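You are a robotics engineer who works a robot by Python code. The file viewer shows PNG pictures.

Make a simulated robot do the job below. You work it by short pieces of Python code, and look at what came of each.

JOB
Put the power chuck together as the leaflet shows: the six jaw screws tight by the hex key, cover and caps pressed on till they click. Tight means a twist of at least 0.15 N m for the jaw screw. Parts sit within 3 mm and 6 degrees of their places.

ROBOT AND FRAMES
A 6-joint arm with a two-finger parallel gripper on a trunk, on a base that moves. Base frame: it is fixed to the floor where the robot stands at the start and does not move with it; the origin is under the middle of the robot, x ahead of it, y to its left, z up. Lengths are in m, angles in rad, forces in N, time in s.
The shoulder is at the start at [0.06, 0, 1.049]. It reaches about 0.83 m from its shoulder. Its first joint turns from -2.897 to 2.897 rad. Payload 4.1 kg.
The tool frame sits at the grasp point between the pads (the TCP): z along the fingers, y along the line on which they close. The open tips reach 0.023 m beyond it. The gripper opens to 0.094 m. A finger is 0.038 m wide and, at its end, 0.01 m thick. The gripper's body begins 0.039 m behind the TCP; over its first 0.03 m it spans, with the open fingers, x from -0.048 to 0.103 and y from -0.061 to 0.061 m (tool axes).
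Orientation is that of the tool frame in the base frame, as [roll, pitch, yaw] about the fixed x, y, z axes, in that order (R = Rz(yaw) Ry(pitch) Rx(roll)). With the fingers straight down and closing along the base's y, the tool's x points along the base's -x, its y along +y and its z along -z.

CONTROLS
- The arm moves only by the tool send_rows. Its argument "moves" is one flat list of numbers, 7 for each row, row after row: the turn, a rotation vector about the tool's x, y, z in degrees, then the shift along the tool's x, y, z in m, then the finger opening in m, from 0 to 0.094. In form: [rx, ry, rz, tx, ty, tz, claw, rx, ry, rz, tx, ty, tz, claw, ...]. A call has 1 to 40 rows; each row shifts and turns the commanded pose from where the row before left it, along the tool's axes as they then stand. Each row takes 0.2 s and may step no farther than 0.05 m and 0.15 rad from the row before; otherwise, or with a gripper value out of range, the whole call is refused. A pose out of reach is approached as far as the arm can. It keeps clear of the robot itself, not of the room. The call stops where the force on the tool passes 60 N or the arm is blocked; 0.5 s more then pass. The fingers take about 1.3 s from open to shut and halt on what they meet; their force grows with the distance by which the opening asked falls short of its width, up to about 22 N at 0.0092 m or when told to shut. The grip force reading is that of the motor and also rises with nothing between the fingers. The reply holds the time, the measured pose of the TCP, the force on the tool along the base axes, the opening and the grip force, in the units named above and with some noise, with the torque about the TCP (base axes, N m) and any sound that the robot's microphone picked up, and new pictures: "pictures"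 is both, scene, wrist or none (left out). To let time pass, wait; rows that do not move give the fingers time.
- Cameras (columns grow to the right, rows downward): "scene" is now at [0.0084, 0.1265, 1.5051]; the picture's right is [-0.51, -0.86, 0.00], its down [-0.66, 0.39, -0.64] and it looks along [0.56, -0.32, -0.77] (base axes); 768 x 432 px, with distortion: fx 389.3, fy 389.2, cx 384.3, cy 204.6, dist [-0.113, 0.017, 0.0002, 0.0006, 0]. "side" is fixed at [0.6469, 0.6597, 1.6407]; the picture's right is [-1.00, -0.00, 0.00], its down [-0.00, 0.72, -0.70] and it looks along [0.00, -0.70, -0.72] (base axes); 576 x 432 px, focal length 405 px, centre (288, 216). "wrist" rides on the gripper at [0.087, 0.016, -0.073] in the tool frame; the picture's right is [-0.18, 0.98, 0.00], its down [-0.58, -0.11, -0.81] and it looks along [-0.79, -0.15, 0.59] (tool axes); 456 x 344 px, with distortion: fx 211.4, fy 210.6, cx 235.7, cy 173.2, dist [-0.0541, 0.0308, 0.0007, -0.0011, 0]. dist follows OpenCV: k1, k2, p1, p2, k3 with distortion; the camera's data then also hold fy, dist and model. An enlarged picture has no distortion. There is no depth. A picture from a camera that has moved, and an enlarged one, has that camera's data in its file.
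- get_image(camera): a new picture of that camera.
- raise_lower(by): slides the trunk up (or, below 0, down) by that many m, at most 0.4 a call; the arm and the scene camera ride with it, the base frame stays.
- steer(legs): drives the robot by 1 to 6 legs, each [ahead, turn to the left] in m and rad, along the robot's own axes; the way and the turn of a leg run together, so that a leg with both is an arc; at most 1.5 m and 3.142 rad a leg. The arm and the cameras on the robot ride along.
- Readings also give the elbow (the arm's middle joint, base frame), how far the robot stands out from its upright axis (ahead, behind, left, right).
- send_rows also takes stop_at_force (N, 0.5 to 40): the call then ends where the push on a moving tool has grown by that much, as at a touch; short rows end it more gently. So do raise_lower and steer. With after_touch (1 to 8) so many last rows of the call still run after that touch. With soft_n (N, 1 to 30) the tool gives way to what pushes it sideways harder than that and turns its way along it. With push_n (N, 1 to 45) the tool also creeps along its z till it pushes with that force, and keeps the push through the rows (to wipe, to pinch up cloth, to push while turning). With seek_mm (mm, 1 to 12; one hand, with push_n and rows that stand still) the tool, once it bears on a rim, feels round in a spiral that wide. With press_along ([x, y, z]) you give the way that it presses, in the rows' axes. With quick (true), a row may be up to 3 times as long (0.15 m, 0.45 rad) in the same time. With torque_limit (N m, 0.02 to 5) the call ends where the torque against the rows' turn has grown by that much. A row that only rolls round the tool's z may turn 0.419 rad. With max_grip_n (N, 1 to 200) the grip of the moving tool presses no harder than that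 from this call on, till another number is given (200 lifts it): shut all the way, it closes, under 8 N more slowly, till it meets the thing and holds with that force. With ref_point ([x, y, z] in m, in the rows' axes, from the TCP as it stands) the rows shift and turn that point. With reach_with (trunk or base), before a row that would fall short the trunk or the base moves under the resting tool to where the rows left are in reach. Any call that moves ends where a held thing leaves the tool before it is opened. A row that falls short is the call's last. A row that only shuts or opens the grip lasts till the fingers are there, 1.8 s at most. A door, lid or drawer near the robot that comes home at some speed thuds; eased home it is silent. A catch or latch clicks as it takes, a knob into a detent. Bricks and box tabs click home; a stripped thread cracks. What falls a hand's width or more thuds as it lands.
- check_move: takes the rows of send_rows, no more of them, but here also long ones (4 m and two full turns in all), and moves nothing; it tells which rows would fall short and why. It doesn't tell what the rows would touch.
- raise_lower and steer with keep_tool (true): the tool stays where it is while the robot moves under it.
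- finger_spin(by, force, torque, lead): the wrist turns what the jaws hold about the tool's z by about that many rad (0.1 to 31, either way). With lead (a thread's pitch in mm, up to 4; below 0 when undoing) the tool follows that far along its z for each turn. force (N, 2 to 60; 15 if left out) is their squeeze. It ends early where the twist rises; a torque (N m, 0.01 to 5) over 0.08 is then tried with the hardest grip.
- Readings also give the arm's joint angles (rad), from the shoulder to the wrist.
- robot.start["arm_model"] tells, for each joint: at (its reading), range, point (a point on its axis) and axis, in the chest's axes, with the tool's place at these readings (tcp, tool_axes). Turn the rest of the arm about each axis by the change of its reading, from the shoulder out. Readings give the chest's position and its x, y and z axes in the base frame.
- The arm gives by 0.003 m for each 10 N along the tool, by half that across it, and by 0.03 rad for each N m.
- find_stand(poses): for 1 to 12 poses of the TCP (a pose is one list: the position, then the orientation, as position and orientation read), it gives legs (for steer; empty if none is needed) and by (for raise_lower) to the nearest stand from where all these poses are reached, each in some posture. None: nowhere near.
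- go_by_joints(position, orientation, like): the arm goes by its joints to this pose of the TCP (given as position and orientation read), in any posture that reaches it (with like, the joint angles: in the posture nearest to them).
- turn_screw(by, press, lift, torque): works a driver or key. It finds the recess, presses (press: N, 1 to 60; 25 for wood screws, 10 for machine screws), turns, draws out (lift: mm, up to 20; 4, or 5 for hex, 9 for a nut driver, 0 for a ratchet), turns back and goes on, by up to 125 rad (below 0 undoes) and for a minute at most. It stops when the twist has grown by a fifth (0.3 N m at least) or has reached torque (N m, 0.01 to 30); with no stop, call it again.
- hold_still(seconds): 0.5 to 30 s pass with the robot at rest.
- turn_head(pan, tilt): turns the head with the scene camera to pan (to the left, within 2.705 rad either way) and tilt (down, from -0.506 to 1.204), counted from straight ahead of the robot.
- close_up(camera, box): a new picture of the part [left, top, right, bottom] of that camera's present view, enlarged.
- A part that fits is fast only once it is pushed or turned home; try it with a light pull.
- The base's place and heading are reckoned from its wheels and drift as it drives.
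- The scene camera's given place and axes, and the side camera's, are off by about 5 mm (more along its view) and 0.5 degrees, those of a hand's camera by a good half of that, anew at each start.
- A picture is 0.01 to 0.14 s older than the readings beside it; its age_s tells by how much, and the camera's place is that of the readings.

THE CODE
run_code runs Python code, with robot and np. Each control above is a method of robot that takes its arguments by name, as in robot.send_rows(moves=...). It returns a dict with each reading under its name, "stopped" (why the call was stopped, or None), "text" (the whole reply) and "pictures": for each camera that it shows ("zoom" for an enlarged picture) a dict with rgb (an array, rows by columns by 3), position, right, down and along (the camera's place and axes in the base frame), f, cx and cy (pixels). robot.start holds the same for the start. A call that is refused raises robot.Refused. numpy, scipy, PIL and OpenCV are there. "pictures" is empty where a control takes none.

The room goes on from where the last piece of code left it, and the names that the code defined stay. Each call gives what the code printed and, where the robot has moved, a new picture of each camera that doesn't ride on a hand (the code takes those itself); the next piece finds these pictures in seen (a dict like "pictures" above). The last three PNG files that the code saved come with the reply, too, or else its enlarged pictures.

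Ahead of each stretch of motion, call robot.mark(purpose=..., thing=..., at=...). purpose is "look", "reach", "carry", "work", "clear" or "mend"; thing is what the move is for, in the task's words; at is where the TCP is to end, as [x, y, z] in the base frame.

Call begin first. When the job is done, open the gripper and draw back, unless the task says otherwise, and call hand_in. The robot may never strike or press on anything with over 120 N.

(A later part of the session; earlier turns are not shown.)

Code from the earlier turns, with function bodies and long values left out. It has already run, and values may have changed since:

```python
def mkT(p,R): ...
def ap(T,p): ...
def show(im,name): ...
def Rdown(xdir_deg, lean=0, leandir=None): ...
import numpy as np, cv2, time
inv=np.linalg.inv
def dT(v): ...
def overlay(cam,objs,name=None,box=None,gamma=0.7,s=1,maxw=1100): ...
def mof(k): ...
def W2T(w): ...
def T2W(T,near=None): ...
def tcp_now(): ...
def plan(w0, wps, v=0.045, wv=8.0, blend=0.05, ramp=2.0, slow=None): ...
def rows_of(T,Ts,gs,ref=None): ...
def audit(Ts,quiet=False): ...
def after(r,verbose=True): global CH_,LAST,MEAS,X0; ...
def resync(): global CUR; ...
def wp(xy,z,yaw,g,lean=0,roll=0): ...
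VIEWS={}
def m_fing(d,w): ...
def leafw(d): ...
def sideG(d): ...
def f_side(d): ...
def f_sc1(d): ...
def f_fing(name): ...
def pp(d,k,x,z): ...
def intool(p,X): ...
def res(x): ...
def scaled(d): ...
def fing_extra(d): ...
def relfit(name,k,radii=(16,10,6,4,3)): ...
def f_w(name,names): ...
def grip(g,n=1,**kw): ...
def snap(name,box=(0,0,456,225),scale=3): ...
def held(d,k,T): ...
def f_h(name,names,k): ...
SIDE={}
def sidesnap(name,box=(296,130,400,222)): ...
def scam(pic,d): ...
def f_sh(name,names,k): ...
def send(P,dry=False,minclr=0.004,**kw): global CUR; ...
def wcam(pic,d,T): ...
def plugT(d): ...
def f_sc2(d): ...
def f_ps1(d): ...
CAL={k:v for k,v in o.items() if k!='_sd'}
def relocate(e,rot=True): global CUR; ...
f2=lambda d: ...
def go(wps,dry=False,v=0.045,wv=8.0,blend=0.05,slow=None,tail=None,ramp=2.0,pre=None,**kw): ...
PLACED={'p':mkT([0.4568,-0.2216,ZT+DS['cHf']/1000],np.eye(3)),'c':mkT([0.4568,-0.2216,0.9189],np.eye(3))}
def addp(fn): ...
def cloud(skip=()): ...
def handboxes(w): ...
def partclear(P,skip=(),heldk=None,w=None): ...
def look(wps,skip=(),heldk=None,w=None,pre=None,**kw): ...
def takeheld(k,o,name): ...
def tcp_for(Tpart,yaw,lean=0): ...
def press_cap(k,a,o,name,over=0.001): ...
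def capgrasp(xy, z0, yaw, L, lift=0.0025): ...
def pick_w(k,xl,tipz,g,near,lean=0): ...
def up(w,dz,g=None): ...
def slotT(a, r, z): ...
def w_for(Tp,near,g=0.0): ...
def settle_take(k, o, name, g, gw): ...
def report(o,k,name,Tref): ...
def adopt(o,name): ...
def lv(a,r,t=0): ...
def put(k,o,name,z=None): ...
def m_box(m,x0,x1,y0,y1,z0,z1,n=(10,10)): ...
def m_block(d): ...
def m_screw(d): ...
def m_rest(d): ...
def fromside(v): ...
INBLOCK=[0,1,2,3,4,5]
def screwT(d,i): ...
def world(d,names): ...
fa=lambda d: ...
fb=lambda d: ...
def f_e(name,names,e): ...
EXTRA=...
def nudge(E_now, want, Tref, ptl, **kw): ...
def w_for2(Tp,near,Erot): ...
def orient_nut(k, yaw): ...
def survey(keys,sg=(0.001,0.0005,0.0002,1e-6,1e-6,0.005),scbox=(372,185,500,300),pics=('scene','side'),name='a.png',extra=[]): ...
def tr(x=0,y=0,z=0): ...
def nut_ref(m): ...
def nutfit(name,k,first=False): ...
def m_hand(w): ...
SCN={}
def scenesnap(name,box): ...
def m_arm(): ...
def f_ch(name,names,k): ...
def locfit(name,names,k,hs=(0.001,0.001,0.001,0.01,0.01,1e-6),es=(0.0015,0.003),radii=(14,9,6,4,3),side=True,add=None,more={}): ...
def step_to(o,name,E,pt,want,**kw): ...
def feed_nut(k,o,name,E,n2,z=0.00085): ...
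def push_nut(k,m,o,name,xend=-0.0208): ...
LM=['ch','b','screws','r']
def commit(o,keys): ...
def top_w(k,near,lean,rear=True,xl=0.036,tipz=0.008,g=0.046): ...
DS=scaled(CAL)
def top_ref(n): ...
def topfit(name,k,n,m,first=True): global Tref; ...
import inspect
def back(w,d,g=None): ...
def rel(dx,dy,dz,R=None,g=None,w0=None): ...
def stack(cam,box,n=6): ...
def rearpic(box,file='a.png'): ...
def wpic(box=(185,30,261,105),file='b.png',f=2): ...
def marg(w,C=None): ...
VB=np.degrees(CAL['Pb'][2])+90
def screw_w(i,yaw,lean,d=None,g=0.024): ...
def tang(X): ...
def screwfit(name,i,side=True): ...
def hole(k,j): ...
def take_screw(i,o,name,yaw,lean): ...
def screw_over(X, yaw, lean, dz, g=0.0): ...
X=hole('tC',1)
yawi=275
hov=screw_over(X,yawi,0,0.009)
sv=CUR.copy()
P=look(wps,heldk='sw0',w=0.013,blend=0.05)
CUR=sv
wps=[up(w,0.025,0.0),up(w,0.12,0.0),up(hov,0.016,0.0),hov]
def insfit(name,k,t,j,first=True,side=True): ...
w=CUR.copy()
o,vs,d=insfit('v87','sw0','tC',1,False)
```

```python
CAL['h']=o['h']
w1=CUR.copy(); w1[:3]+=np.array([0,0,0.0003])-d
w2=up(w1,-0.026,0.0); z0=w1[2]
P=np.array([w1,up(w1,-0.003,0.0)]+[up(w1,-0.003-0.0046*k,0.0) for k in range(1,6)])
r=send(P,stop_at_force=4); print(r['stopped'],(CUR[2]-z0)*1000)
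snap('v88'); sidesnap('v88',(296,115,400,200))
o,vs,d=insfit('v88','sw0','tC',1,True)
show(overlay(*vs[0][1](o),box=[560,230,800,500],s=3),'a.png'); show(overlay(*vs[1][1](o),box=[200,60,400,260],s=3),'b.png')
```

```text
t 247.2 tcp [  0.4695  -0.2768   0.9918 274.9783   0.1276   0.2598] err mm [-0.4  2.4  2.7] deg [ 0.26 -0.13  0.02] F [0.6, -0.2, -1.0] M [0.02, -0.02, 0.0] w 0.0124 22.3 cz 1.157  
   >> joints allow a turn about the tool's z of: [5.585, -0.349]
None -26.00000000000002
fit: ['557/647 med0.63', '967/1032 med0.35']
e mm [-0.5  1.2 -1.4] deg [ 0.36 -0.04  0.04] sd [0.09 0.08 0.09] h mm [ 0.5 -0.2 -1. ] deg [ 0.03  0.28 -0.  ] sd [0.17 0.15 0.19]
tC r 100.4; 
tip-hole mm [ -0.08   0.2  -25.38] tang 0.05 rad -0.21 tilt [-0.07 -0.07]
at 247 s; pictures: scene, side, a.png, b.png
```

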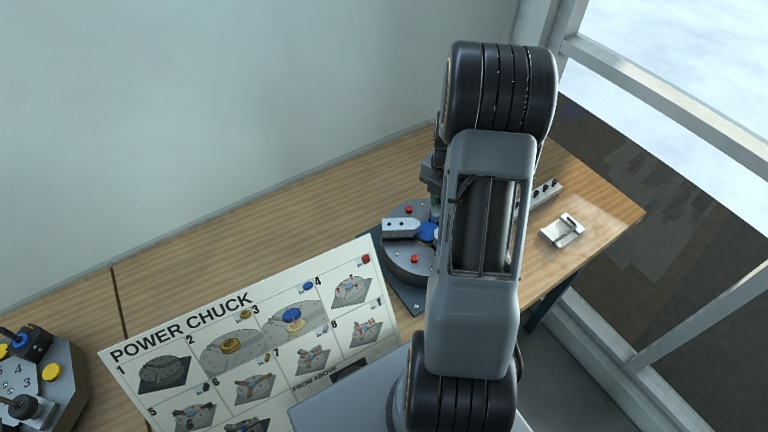

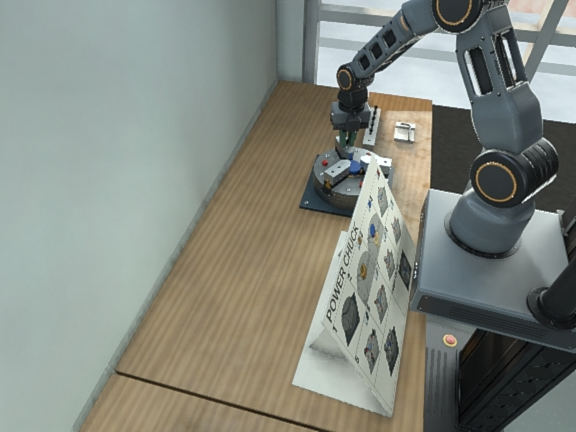

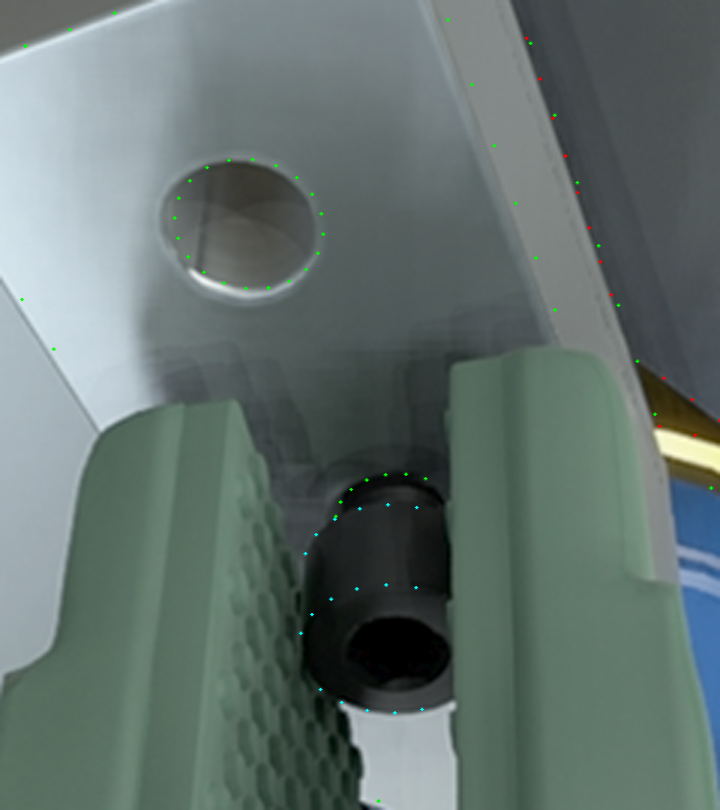

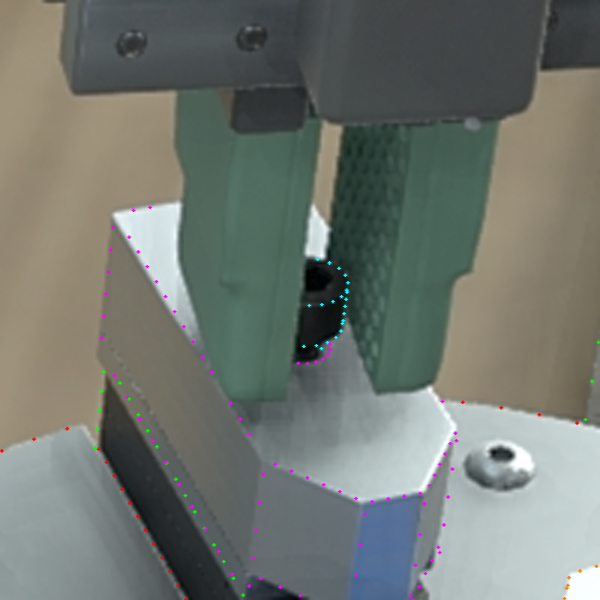

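```python
o,vs=locfit('v88',LM,'sw0',hs=(0.0003,0.0002,0.0003,0.005,0.01,1e-6),radii=(24,14,9,6,4,3),es=(0.002,0.004),more={'qtC':[0.002,0.002,0.002,0.03,0.03,0.03],'qmC':[0.001,0.001,0.001,0.01,0.01,0.01],'qnC':[0.001,0.001,0.001,0.01,0.01,0.01]})
for k in ('tC','mC','nC'): print(k,(o['q'+k][:3]*1000).round(2),np.degrees(o['q'+k][3:]).round(2))
show(overlay(*vs[0][1](o),box=[400,0,900,500],s=2),'a.png'); show(overlay(*vs[1][1](o),box=[200,60,420,300],s=3),'b.png')
print(LAST['text'])
```

```text
fit: ['587/638 med0.55', '982/1044 med0.36']
e mm [-0.5  1.3 -1.2] deg [ 0.37 -0.12  0.09] sd [0.1  0.09 0.1 ] h mm [ 0.5 -0.3 -0.9] deg [ 0.03  0.3  -0.  ] sd [0.16 0.15 0.16]
tC [-0.08  0.16 -0.03] [0.13 0.06 0.11]
mC [ 0.81  0.1  -0.98] [ 0.23 -0.38 -0.51]
nC [0.96 0.21 0.17] [0.03 0.21 0.13]
t: 247.2
position: [0.4699, -0.2774, 0.9902]
orientation: [-3.139, 0.0, -1.485]
contact_force: [0.6, -0.2, -1.0]
torque: [0.02, -0.02, 0.0]
gripper_width: 0.0124
gripper_force: 22.3
joint angles: [0.634, 0.538, 0.0, 1.923, 0.009, 0.681, -2.618]
elbow: [0.3314, -0.0792, 1.4065]
joints allow a turn about the tool's z of: [5.585, -0.349]
trunk travel left (down, up): [-0.588, 0.002]
robot x, y, heading: [0.1627, 0.0956, -0.323]
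stands out: [0.465, 0.258, 0.268, 0.369]
chest position: [0.1621, 0.0927, 1.157]
chest axes: [[0.9488, -0.3157, -0.0002], [0.3157, 0.9488, 0.0], [0.0001, -0.0001, 1.0]]
head pan, tilt: [-0.529, 0.873]
at 247 s; pictures: a.png, b.png
```

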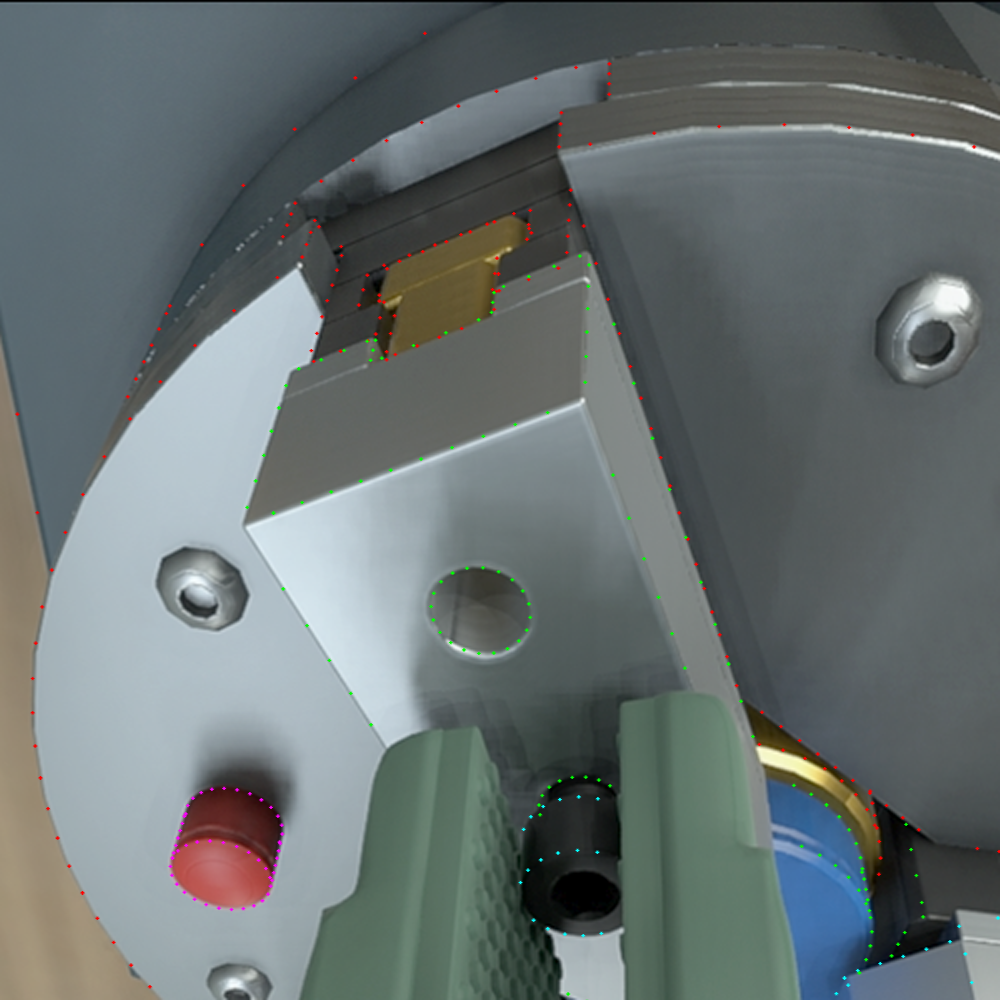

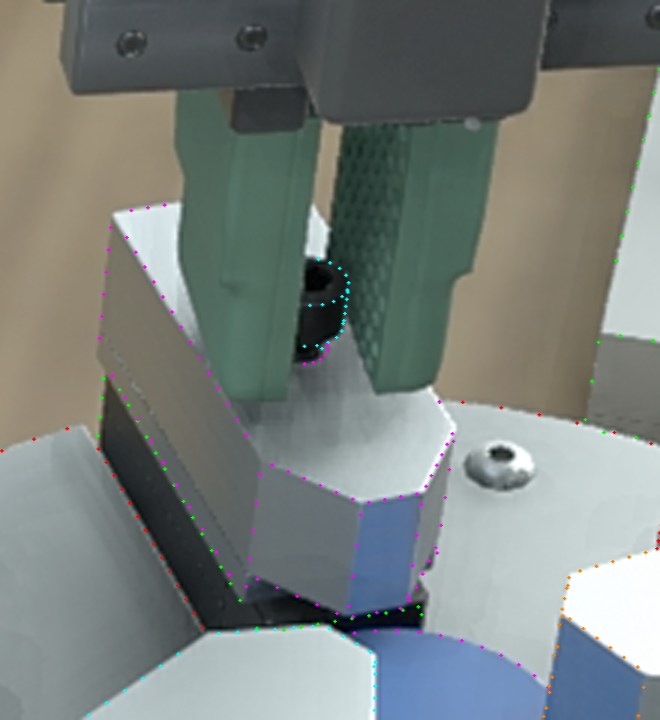

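```python
z0=CUR[2]
P=np.array([up(CUR,-0.001*k,0.0) for k in range(1,4)])
r=send(P,stop_at_force=2.5); print(r['stopped'],(CUR[2]-z0)*1000)
snap('v89'); sidesnap('v89',(296,115,400,200))
def insfit(name,k,t,j,first=True,side=True,boxes=([560,230,800,500],[200,60,400,260])):
    o,vs=locfit(name,LM,k,hs=(0.0007,0.0002,0.0007,0.005,0.01,1e-6) if first else (0.0003,0.0002,0.0003,0.005,0.005,1e-6),radii=(24,14,9,6,4,3),es=(0.002,0.004),side=side,more={'q'+t:[0.0004,0.0003,0.0002,0.002,0.002,0.003]})
    ims=[overlay(*v[1](o),box=b,s=3) for v,b in zip(vs,boxes)]
    commit(o,[t]); Th=held(o,k,W2T(CUR)@dT(o['e'+name]))[1]; tip=ap(Th,[0,0,-DS['sL']/1000]); d=tip-hole(t,j)
    tg=tang(tip); rad=np.array([tg[1],-tg[0],0])
    print('tip-hole mm',(d*1000).round(2),'tang %.2f rad %.2f'%(d@tg*1000,d@rad*1000),'tilt',np.degrees(Th[:2,2]).round(2))
    return o,ims,d
o,ims,d=insfit('v89','sw0','tC',1,False)
show(ims[0],'a.png'); show(ims[1],'b.png'); print(r['text'][:300])
```

```text
t 248.4 tcp [  0.4696  -0.2769   0.9914 274.9655   0.0421   0.2503] err mm [-0.2  2.3  3.4] deg [ 0.25 -0.04  0.03] F [-0.7, 1.3, -0.1] M [-0.03, 0.01, 0.01] w 0.0123 21.8 cz 1.157 STOP: stopped in row 3: the force on the tool changed by as much as was asked; the commanded pose now lies on the row's line, as far along as the tool got
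   >> joints allow a turn about the tool's z of: [5.585, -0.349] | stopped in row 3: the force on the tool changed by as much as was asked; the commanded pose now lies on the row's line, as far along as the tool got
   CUR [  0.4699  -0.2792   0.9881 275.       0.       0.       0.    ]
stopped in row 3: the force on the tool changed by as much as was asked; the commanded pose now lies on the row's line, as far along as the tool got -1.0000000000000009
fit: ['557/647 med0.63', '967/1037 med0.35']
e mm [-0.3  1.1 -2. ] deg [0.35 0.01 0.05] sd [0.09 0.08 0.09] h mm [ 0.4 -0.3 -0.9] deg [ 0.03  0.27 -0.  ] sd [0.14 0.14 0.16]
tC r 100.5; 
tip-hole mm [ -0.03   0.06 -25.62] tang 0.01 rad -0.07 tilt [-0.09 -0.03]
t: 248.4
position: [0.47, -0.2776, 0.9899]
orientation: [-3.14, -0.002, -1.485]
contact_force: [-0.7, 1.3, -0.1]
torque: [-0.03, 0.01, 0.01]
gripper_width: 0.0123
gripper_force: 21.8
joint angles: [0.632, 0.539, 0.0, 1.922, 0.007, 0.679, -2.616]
elbow: [0.3283, -0.0809, 1.4094]
joints allow a turn a
at 248 s; pictures: scene, side, a.png, b.png
```

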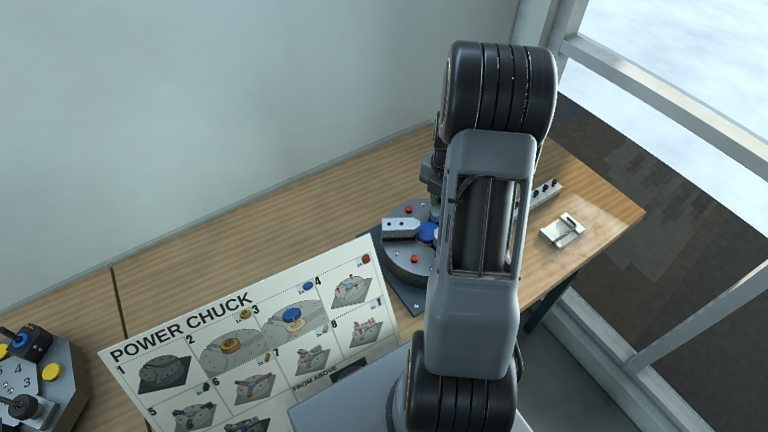

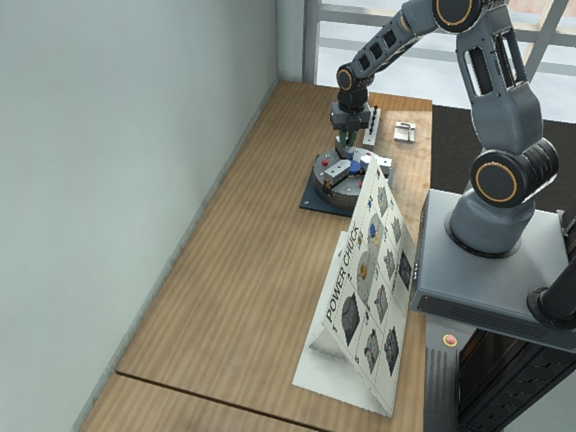

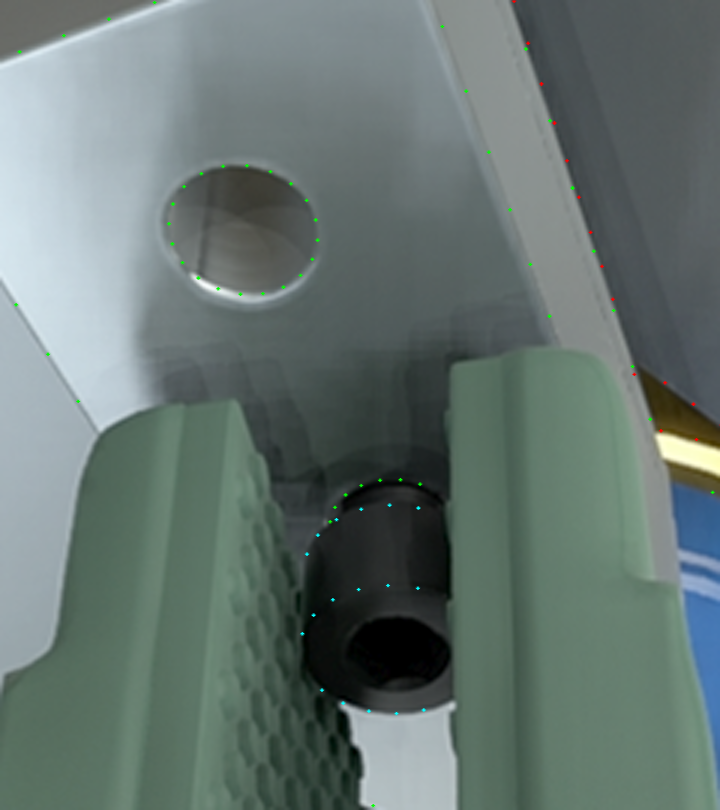

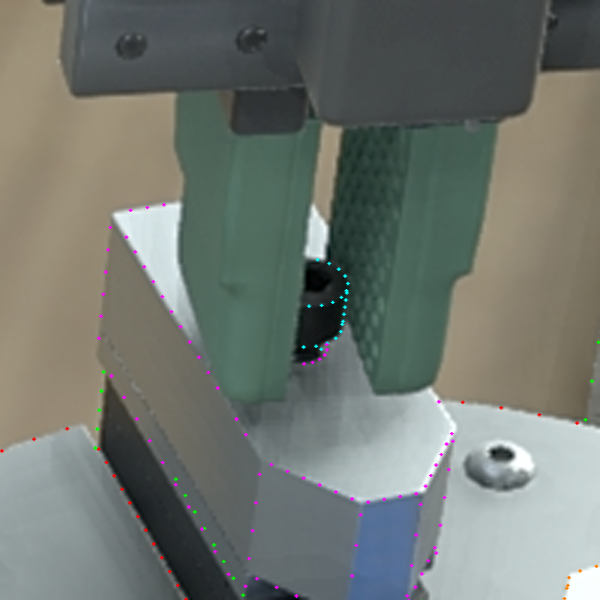

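```python
CAL['h']=o['h']; relocate(o['ev89'],rot=False)
robot.mark(purpose='work',thing='jaw screw',at=list(CUR[:3]))
def roll(deg,n=None,g=0.0,**kw):
    global CUR
    n=n or int(np.ceil(abs(deg)/23.5)); z0=LAST['position'][2]; j0=LAST['joint angles'][-1]
    r=robot.send_rows(moves=[v for _ in range(n) for v in (0,0,deg/n,0,0,0,g)],**kw)
    dj=np.degrees(r['joint angles'][-1]-j0)
    CUR=CUR.copy(); CUR[3]-=(dj if r['stopped'] else deg); CUR[2]+=r['position'][2]-z0; CUR[6]=g
    after(r); print('rolled',round(dj,1),'dz',round((r['position'][2]-z0)*1000,2)); return r
r=roll(300,push_n=4,torque_limit=0.12)
snap('v90'); sidesnap('v90',(296,115,400,200))
o,ims,d=insfit('v90','sw0','tC',1,False)
show(ims[0],'a.png'); show(ims[1],'b.png'); print(r['text'])
```

```text
t 251.7 tcp [  0.4694  -0.2785   0.9905 -25.0159  -0.0875   0.1348] err mm [0.7 0.4 1.1] deg [0.13 0.09 0.02] F [0.6, 0.4, 3.1] M [-0.05, -0.01, 0.03] w 0.0123 22.0 cz 1.157  
   >> joints allow a turn about the tool's z of: [0.349, -5.585]
rolled 300.2 dz -0.7
fit: ['598/717 med0.58', '937/1006 med0.36']
e mm [ 0.2 -0.8  0.4] deg [0.16 0.24 0.05] sd [0.08 0.06 0.06] h mm [ 0.3 -0.2 -0.8] deg [ 0.03  0.26 -0.  ] sd [0.19 0.17 0.2 ]
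tC r 100.5; 
tip-hole mm [  0.4    1.01 -26.65] tang 0.91 rad -0.59 tilt [-0.15  0.18]
t: 251.7
position: [0.4706, -0.2763, 0.9892]
orientation: [-3.138, 0.002, -0.437]
contact_force: [0.6, 0.4, 3.1]
torque: [-0.05, -0.01, 0.03]
gripper_width: 0.0123
gripper_force: 22.0
joint angles: [0.632, 0.543, 0.0, 1.922, 0.003, 0.679, 2.623]
elbow: [0.3317, -0.0823, 1.4053]
joints allow a turn about the tool's z of: [0.349, -5.585]
trunk travel left (down, up): [-0.588, 0.002]
robot x, y, heading: [0.1627, 0.0956, -0.323]
stands out: [0.522, 0.258, 0.268, 0.311]
chest position: [0.1618, 0.0929, 1.157]
chest axes: [[0.9489, -0.3156, 0.0001], [0.3156, 0.9489, 0.0], [-0.0001, 0.0001, 1.0]]
head pan, tilt: [-0.529, 0.873]
at 252 s; pictures: scene, side, a.png, b.png
```

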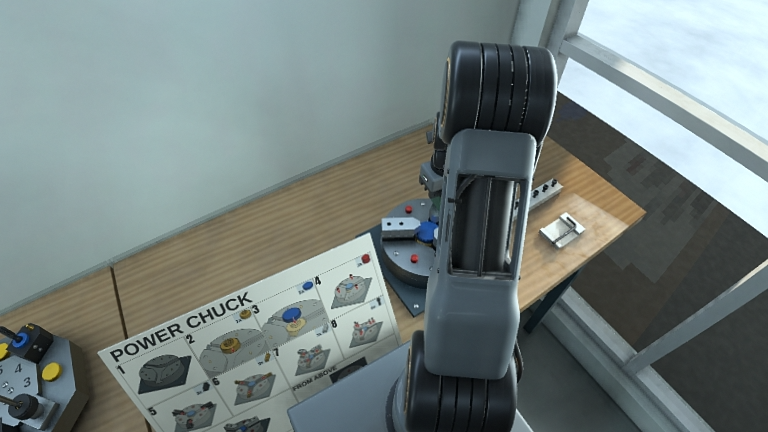

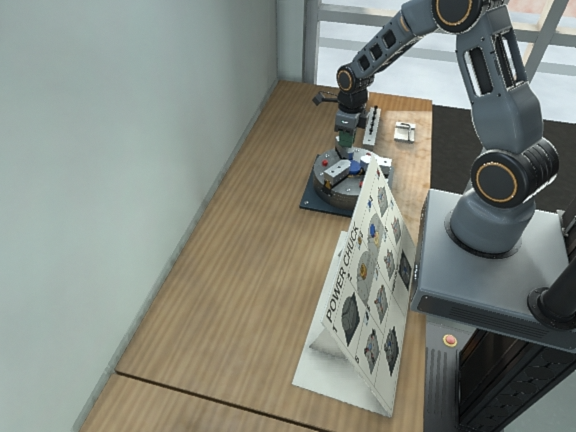

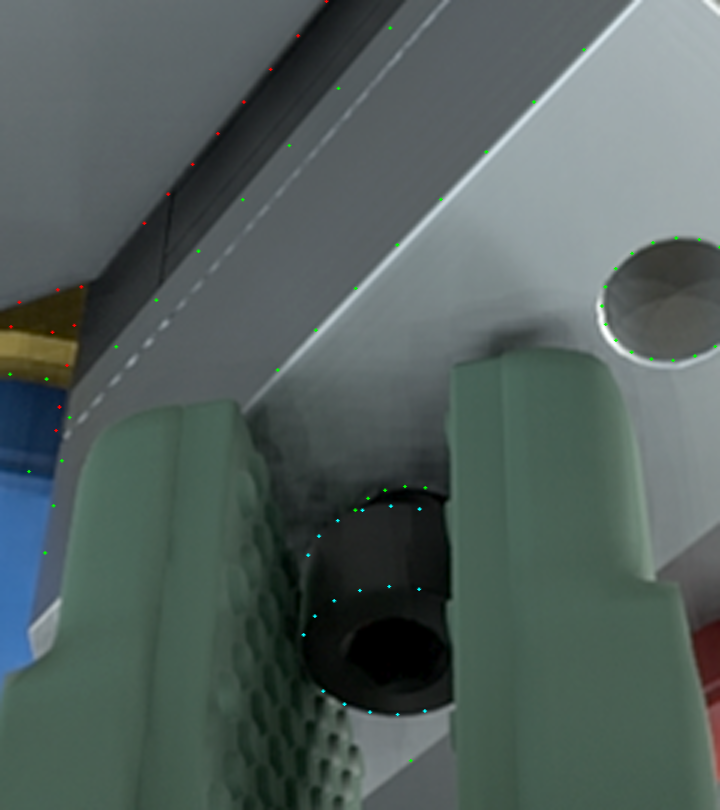

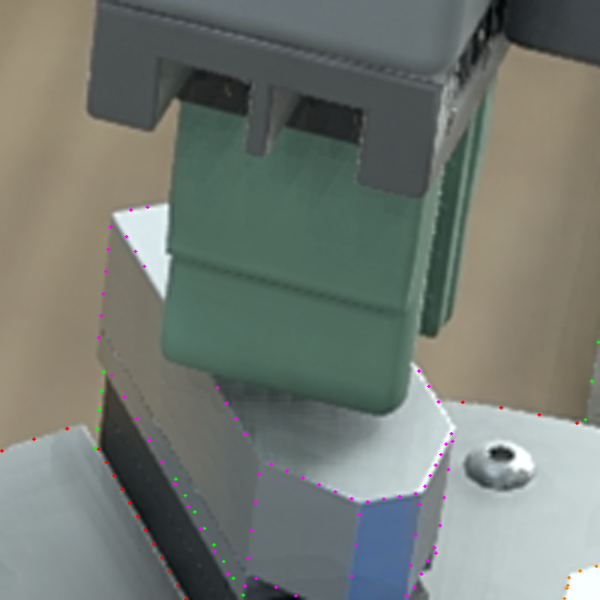

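```python
def put_screw(k,t,j,gap):
    X=hole(t,j); PLACED[k]=mkT(X+[0,0,gap],np.eye(3))
put_screw('sw0','tC',1,0.0035); relocate(o['ev90'],rot=False)
def to_screw(i,lean,yaw=None,lift=0.035,dry=False):
    yaw=VB if yaw is None else yaw
    g=screw_w(i,yaw,lean); hov=up(g,0.014,0.024); hov[:3]+=0.002*tang(g)
    a=up(CUR,lift,0.022); b=up(hov,0.035,0.024); m=(a+b)/2; m[2]=max(a[2]-0.01,b[2])
    wps=[a,m,b,hov]
    P=look(wps,skip=tuple(k for k in PLACED if k[:2]=='sw'),blend=0.04,pre=0.02,wv=8.2)
    return g,wps,P
g,wps,P=to_screw(5,12); print(P.round(3))
```

```text
rows 16 leaf clr 0.157 joint margin [1.79 0.67 0.51 2.7  0.97 0.38] max dq 0.19
parts ((0.0092, 's5', 4, 15), 0.25)
[[  0.469  -0.278   1.    -25.      0.      0.      0.021]
 [  0.464  -0.289   1.022 -21.594   0.413   0.      0.022]
 [  0.452  -0.314   1.022 -13.886   1.347   0.      0.022]
 [  0.441  -0.338   1.02   -6.178   2.281   0.      0.022]
 [  0.429  -0.363   1.019   1.53    3.215   0.      0.023]
 [  0.418  -0.387   1.017   9.238   4.149   0.      0.023]
 [  0.406  -0.412   1.016  16.946   5.084   0.      0.023]
 [  0.394  -0.436   1.012  24.655   6.018   0.      0.023]
 [  0.383  -0.461   1.005  32.363   6.952   0.      0.023]
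 [  0.371  -0.485   0.996  40.071   7.886   0.      0.023]
 [  0.359  -0.51    0.987  47.779   8.82    0.      0.023]
 [  0.348  -0.534   0.978  55.487   9.754   0.      0.024]
 [  0.336  -0.559   0.968  63.195  10.689   0.      0.024]
 [  0.325  -0.583   0.958  70.904  11.623   0.      0.024]
 [  0.32   -0.593   0.931  74.016  12.      0.      0.024]
 [  0.32   -0.593   0.921  74.016  12.      0.      0.024]]
at 252 s; pictures: none, as the robot has not moved
```

```python
robot.mark(purpose='reach',thing='jaw screw',at=list(g[:3]))
r=go(wps,blend=0.04,pre=0.02,wv=8.2)
snap('v91'); sidesnap('v91',(350,85,430,165))
o,vs=screwfit('v91',5)
show(overlay(*vs[0][1](o),maxw=1300),'a.png'); show(overlay(*vs[1][1](o),maxw=800),'b.png')
```

```text
rows 17 leaf clr 0.157 joint margin [1.79 0.67 0.51 2.7  0.97 0.38] max dq 0.19
t 256.0 tcp [ 0.3212 -0.5915  0.9173 74.1865 11.6161  0.0377] err mm [ 1.2  1.9 -3.4] deg [ 0.    0.38 -0.17] F [0.4, 0.1, 0.0] M [-0.02, -0.05, 0.02] w 0.0236 0.1 cz 1.157  
   >> joints allow a turn about the tool's z of: [2.443, -3.491]
fit: ['60/167 med1.33', '551/589 med0.30']
e mm [-0.1 -2.   1.4] deg [-0.11 -0.06 -0.17] sd [0.18 0.12 0.34] 
screw off [ 0.28 -0.14]
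at 256 s; pictures: scene, side, a.png, b.png
```

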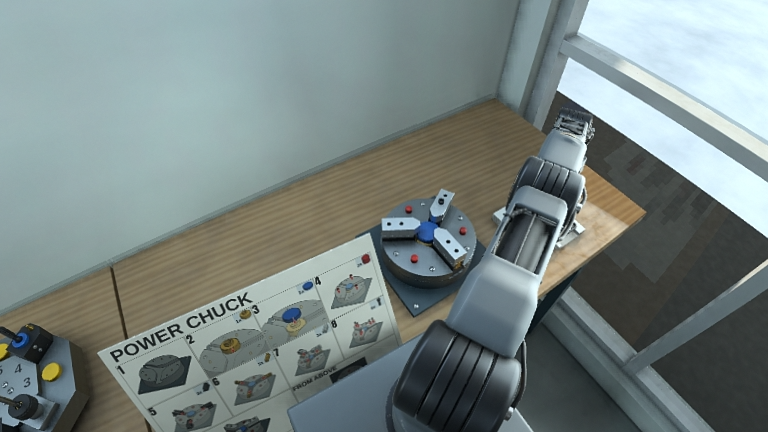

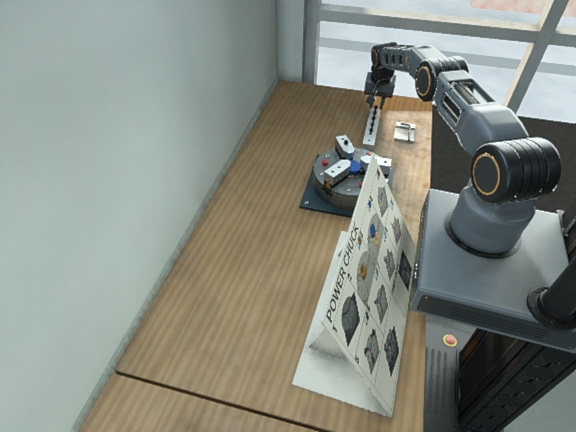

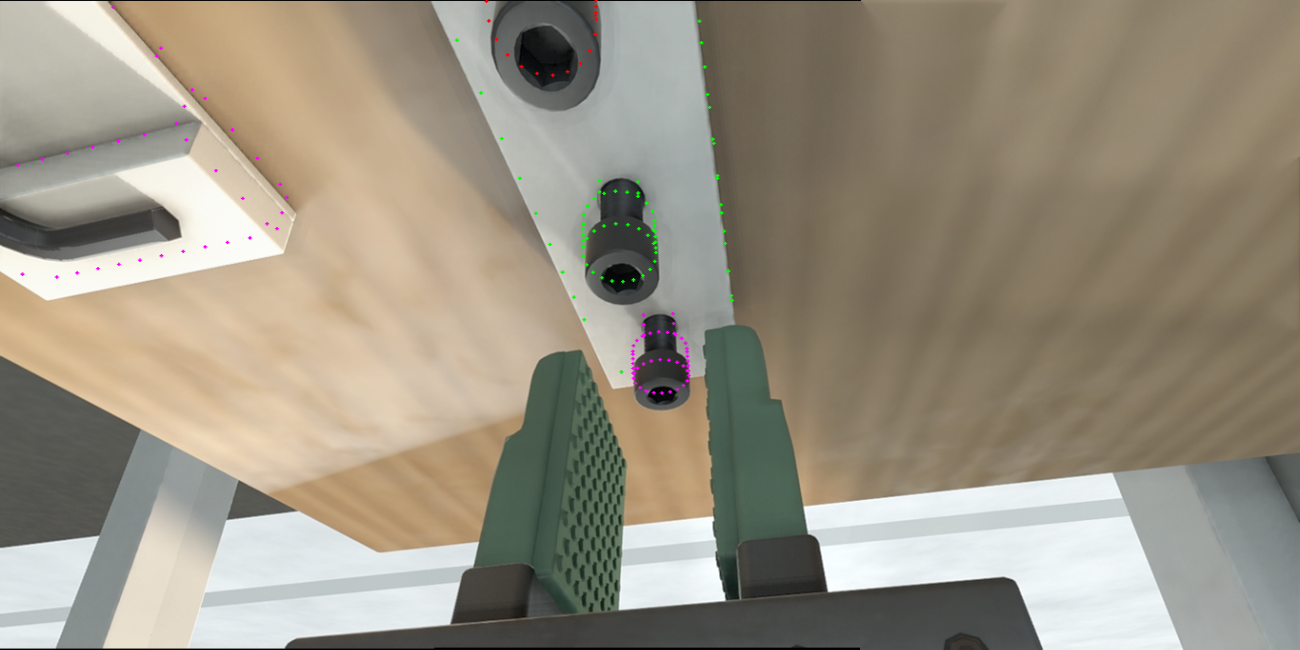

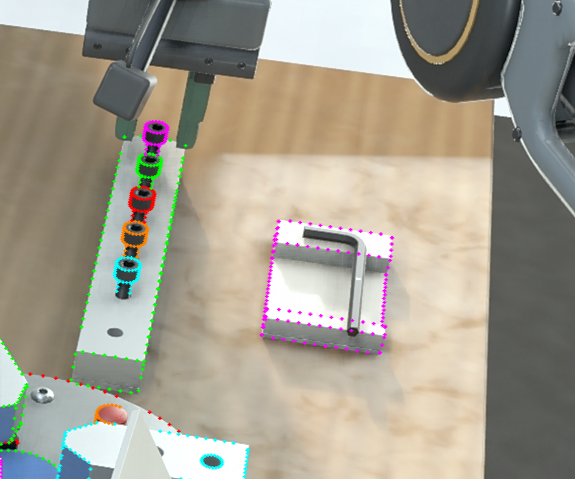

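```python
def reseed(name,dw):
    global CUR
    CUR=CUR.copy(); CUR[:3]+=np.array(dw)
    for D_ in (VIEWS,SIDE,SCN):
        if name in D_: D_[name]=(D_[name][0],W2T(CUR),D_[name][2])
reseed('v91',[0.0,0.002,-0.005])
o,vs=screwfit('v91',5)
show(overlay(*vs[0][1](o),maxw=1300),'a.png')
```

```text
fit: ['151/187 med0.51', '550/587 med0.29']
e mm [ 0.4 -1.3 -1.1] deg [ 0.    0.23 -0.02] sd [0.1  0.07 0.19] 
screw off [0.01 0.09]
at 256 s; pictures: a.png
```

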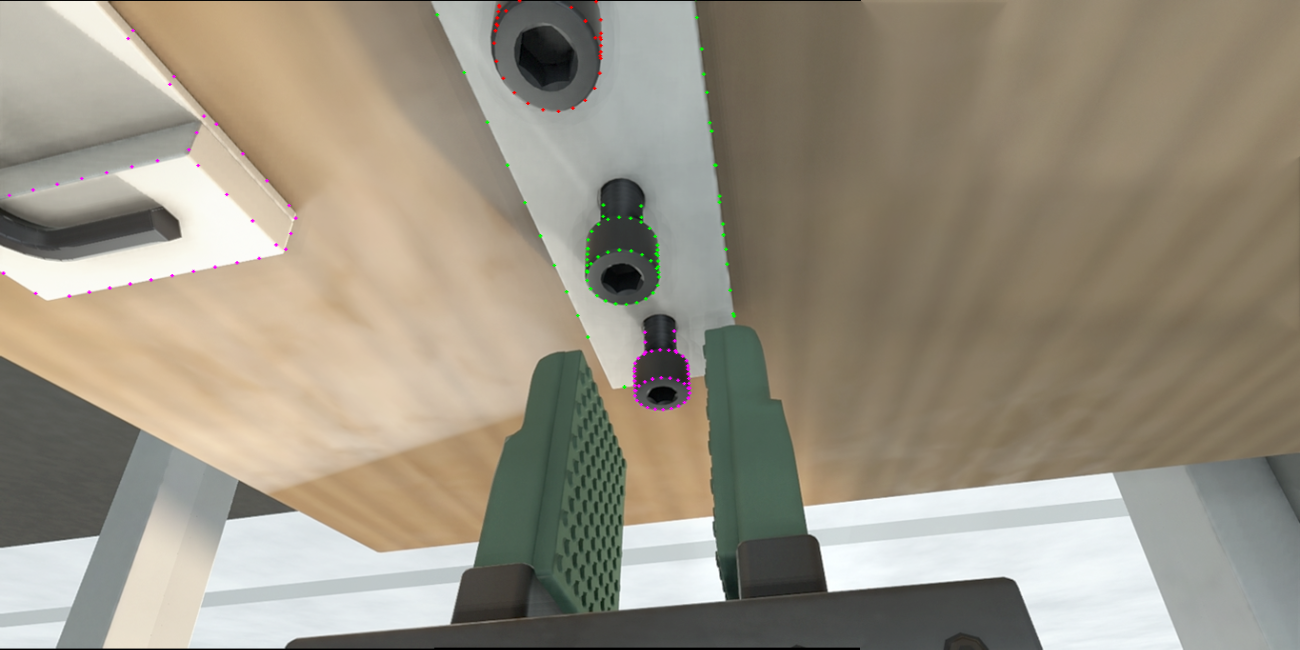

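```python
def fetch(i,o,name,lean,t,j,yawi,k,yaw=None):
    global hov
    w=take_screw(i,o,name,VB if yaw is None else yaw,lean); print('corr',((w-CUR)[:3]*1000).round(1))
    X=hole(t,j); hov=screw_over(X,yawi,lean,0.009); hov[:3]-=0.003*tang(X)
    a=up(w,0.12,0.0); b=up(hov,0.022,0.0); a[2]=min(a[2],b[2])
    m=a+0.35*(b-a); a=up(w,0.07,0.0)
    wps=[up(w,0.025,0.0),a,m,b,hov]
    return w,wps
def dryfetch(w,wps,k):
    global CUR
    sv=CUR.copy(); CUR=np.r_[w[:6],0.0]
    P=look(wps,heldk=None,w=0.013,blend=0.05,wv=8.2); CUR=sv
    H=CAL['H0']; tips=np.array([ap(W2T(x)@H,[0,0,-0.03]) for x in np.vstack([P,(P[1:]+P[:-1])/2])]); C,N=cloud()
    dd=np.linalg.norm(tips[:,None]-C[None],axis=2); far=np.linalg.norm(tips-tips[0],axis=1)>0.04
    print('tip clr',np.sort(dd[far].min(1))[:4].round(3)); return P
def dofetch(w,wps):
    robot.mark(purpose='reach',thing='jaw screw',at=list(w[:3]))
    r=go([w],tail=[0.0],max_grip_n=200)
    assert 0.010<LAST['gripper_width']<0.014
    robot.mark(purpose='carry',thing='jaw screw',at=list(wps[-1][:3]-[0,0,0.034]))
    return go(wps,blend=0.05,wv=8.2)
w,wps=fetch(5,o,'v91',12,'tC',0,104,'sw1'); P=dryfetch(w,wps,'sw1'); print(P.round(3))
```

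```text
corr [ -0.8  -3.2 -10. ]
rows 12 leaf clr 0.131 joint margin [1.78 0.67 0.51 2.71 0.96 2.5 ] max dq 0.25
parts ((0.0126, 's4', 2, 0), 0.272)
tip clr [0.009 0.014 0.02  0.024]
[[  0.318  -0.594   0.917  74.016  12.      0.      0.   ]
 [  0.318  -0.594   0.949  74.016  12.      0.      0.   ]
 [  0.327  -0.577   0.984  75.762  12.      0.      0.   ]
 [  0.344  -0.544   1.005  79.096  12.      0.      0.   ]
 [  0.362  -0.51    1.022  82.559  12.      0.      0.   ]
 [  0.381  -0.475   1.034  86.233  12.      0.      0.   ]
 [  0.4    -0.438   1.038  90.037  12.      0.      0.   ]
 [  0.42   -0.401   1.041  93.855  12.      0.      0.   ]
 [  0.44   -0.363   1.043  97.672  12.      0.      0.   ]
 [  0.459  -0.326   1.046 101.492  12.      0.      0.   ]
 [  0.472  -0.302   1.036 104.     12.      0.      0.   ]
 [  0.472  -0.302   1.026 104.     12.      0.      0.   ]]
at 256 s; pictures: none, as the robot has not moved
```

```python
r=dofetch(w,wps)
SBOX={'tC':(296,115,400,200),'tA':(290,130,394,215),'tB':(330,120,434,205)}
def inslook(name,k,t,j,first=True,seed=True):
    snap(name); sidesnap(name,SBOX[t])
    if seed:
        dz=LAST['position'][2]-0.0008-CUR[2]; print('seed dz %.1f'%(dz*1000))
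        if abs(dz)>0.0015: reseed(name,[0,0,dz])
    o,ims,d=insfit(name,k,t,j,first,boxes=([520,200,840,520],[130,20,480,370])); CAL['h']=o['h']
    show(ims[0],'a.png'); show(ims[1],'b.png'); return o,d
o,d=inslook('v92','sw1','tC',0)
```

```text
t 256.9 tcp [ 0.3195 -0.5941  0.9093 74.0984 11.6531  0.0022] err mm [ 1.5 -0.5  2.5] deg [-0.01  0.35 -0.08] F [0.8, 0.5, 1.3] M [0.01, 0.01, -0.01] w 0.0121 22.1 cz 1.157  
   >> joints allow a turn about the tool's z of: [2.443, -3.491]
rows 12 leaf clr 0.131 joint margin [1.78 0.67 0.51 2.71 0.96 2.5 ] max dq 0.25
t 259.7 tcp [  0.4746  -0.3039   1.0275 103.6981  11.768   -0.4318] err mm [ 2.5 -2.1  1.7] deg [-0.37  0.23  0.3 ] F [-0.2, -0.3, -0.3] M [0.0, -0.01, 0.03] w 0.012 21.6 cz 1.157  
   >> joints allow a turn about the tool's z of: [2.443, -3.491]
seed dz -0.3
fit: ['553/638 med0.33', '1064/1149 med0.35']
e mm [-1.6 -0.3  0.5] deg [-0.31  0.25  0.4 ] sd [0.11 0.09 0.16] h mm [ 0.2  0.  -0.5] deg [-0.13 -0.8  -0.  ] sd [0.13 0.19 0.19]
tC r 100.7; 
tip-hole mm [-1.39 -2.79  8.36] tang -2.71 rad 1.54 tilt [-1.12 -0.4 ]
at 260 s; pictures: scene, side, a.png, b.png
```

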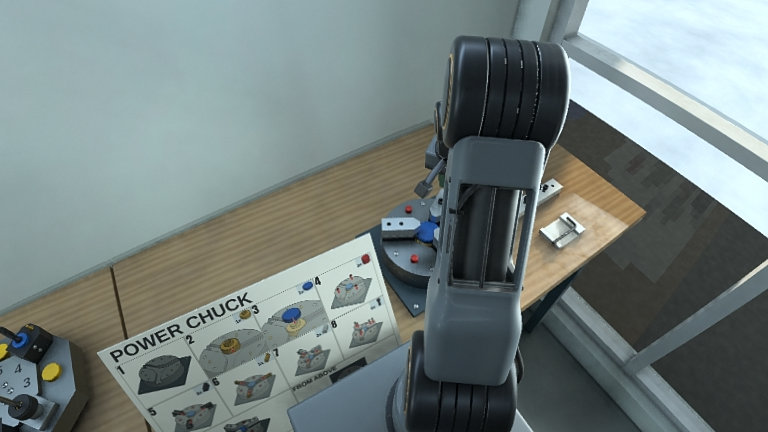

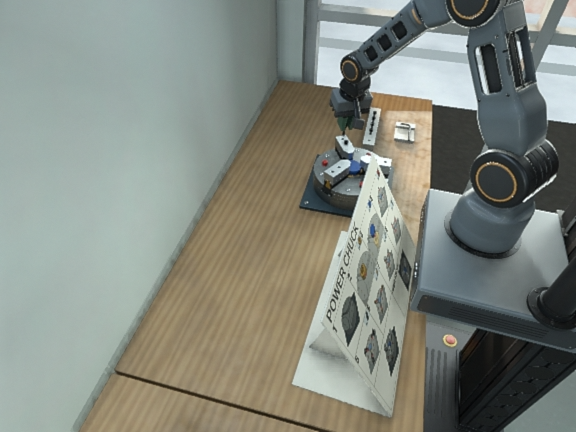

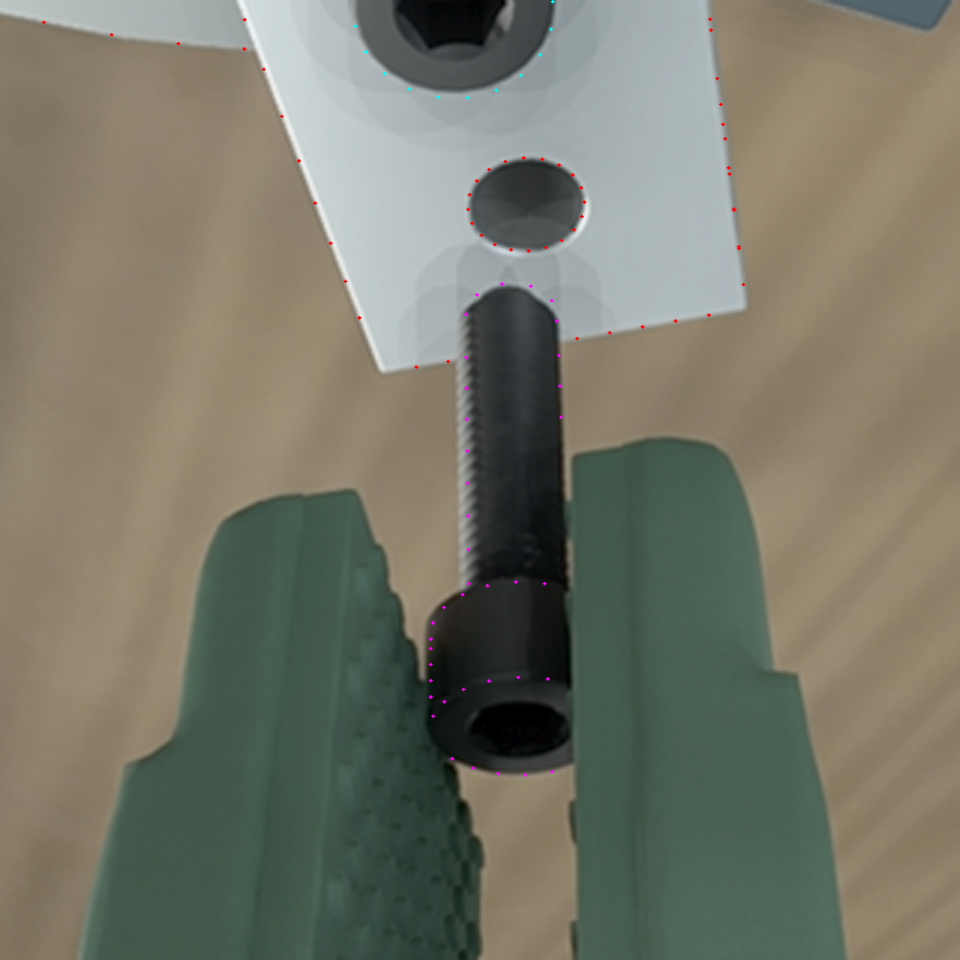

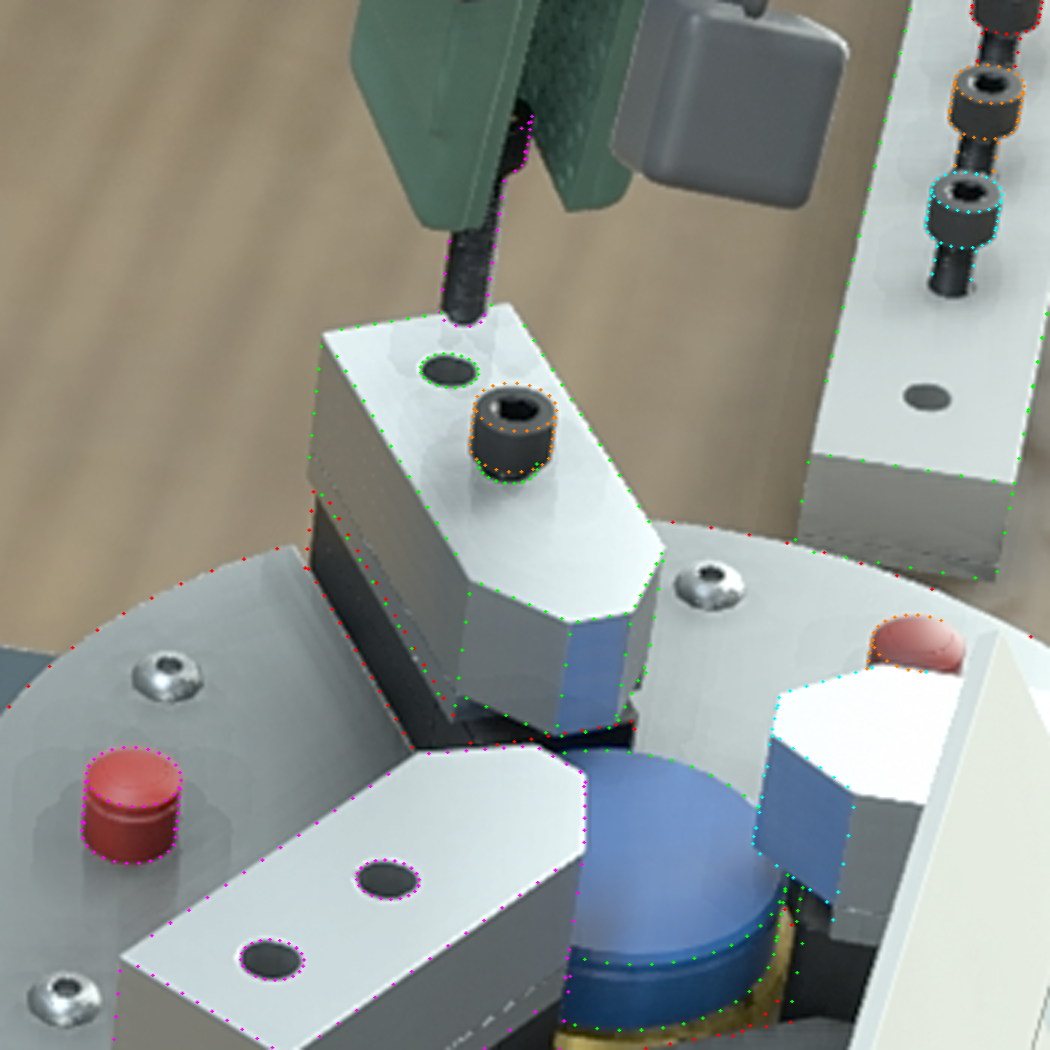

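```python
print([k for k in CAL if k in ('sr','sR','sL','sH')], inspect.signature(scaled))
for D_ in (DS,CAL):
    if 'sr' in D_: D_['sr']=3.92; D_['sR']=6.45
PLACED['sw0'][2,3]-=0.0005
CAL['h']=np.zeros(6)
o,ims,d=insfit('v92','sw1','tC',0,True,boxes=([520,200,840,520],[130,20,480,370])); CAL['h']=o['h']
show(ims[0],'a.png')
```

```text
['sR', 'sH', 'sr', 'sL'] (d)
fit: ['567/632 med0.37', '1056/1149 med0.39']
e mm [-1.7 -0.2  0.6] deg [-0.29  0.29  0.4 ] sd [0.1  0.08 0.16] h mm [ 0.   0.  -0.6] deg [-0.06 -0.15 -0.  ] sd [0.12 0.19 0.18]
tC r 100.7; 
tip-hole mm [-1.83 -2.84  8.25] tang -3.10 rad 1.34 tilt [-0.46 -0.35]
at 260 s; pictures: a.png
```

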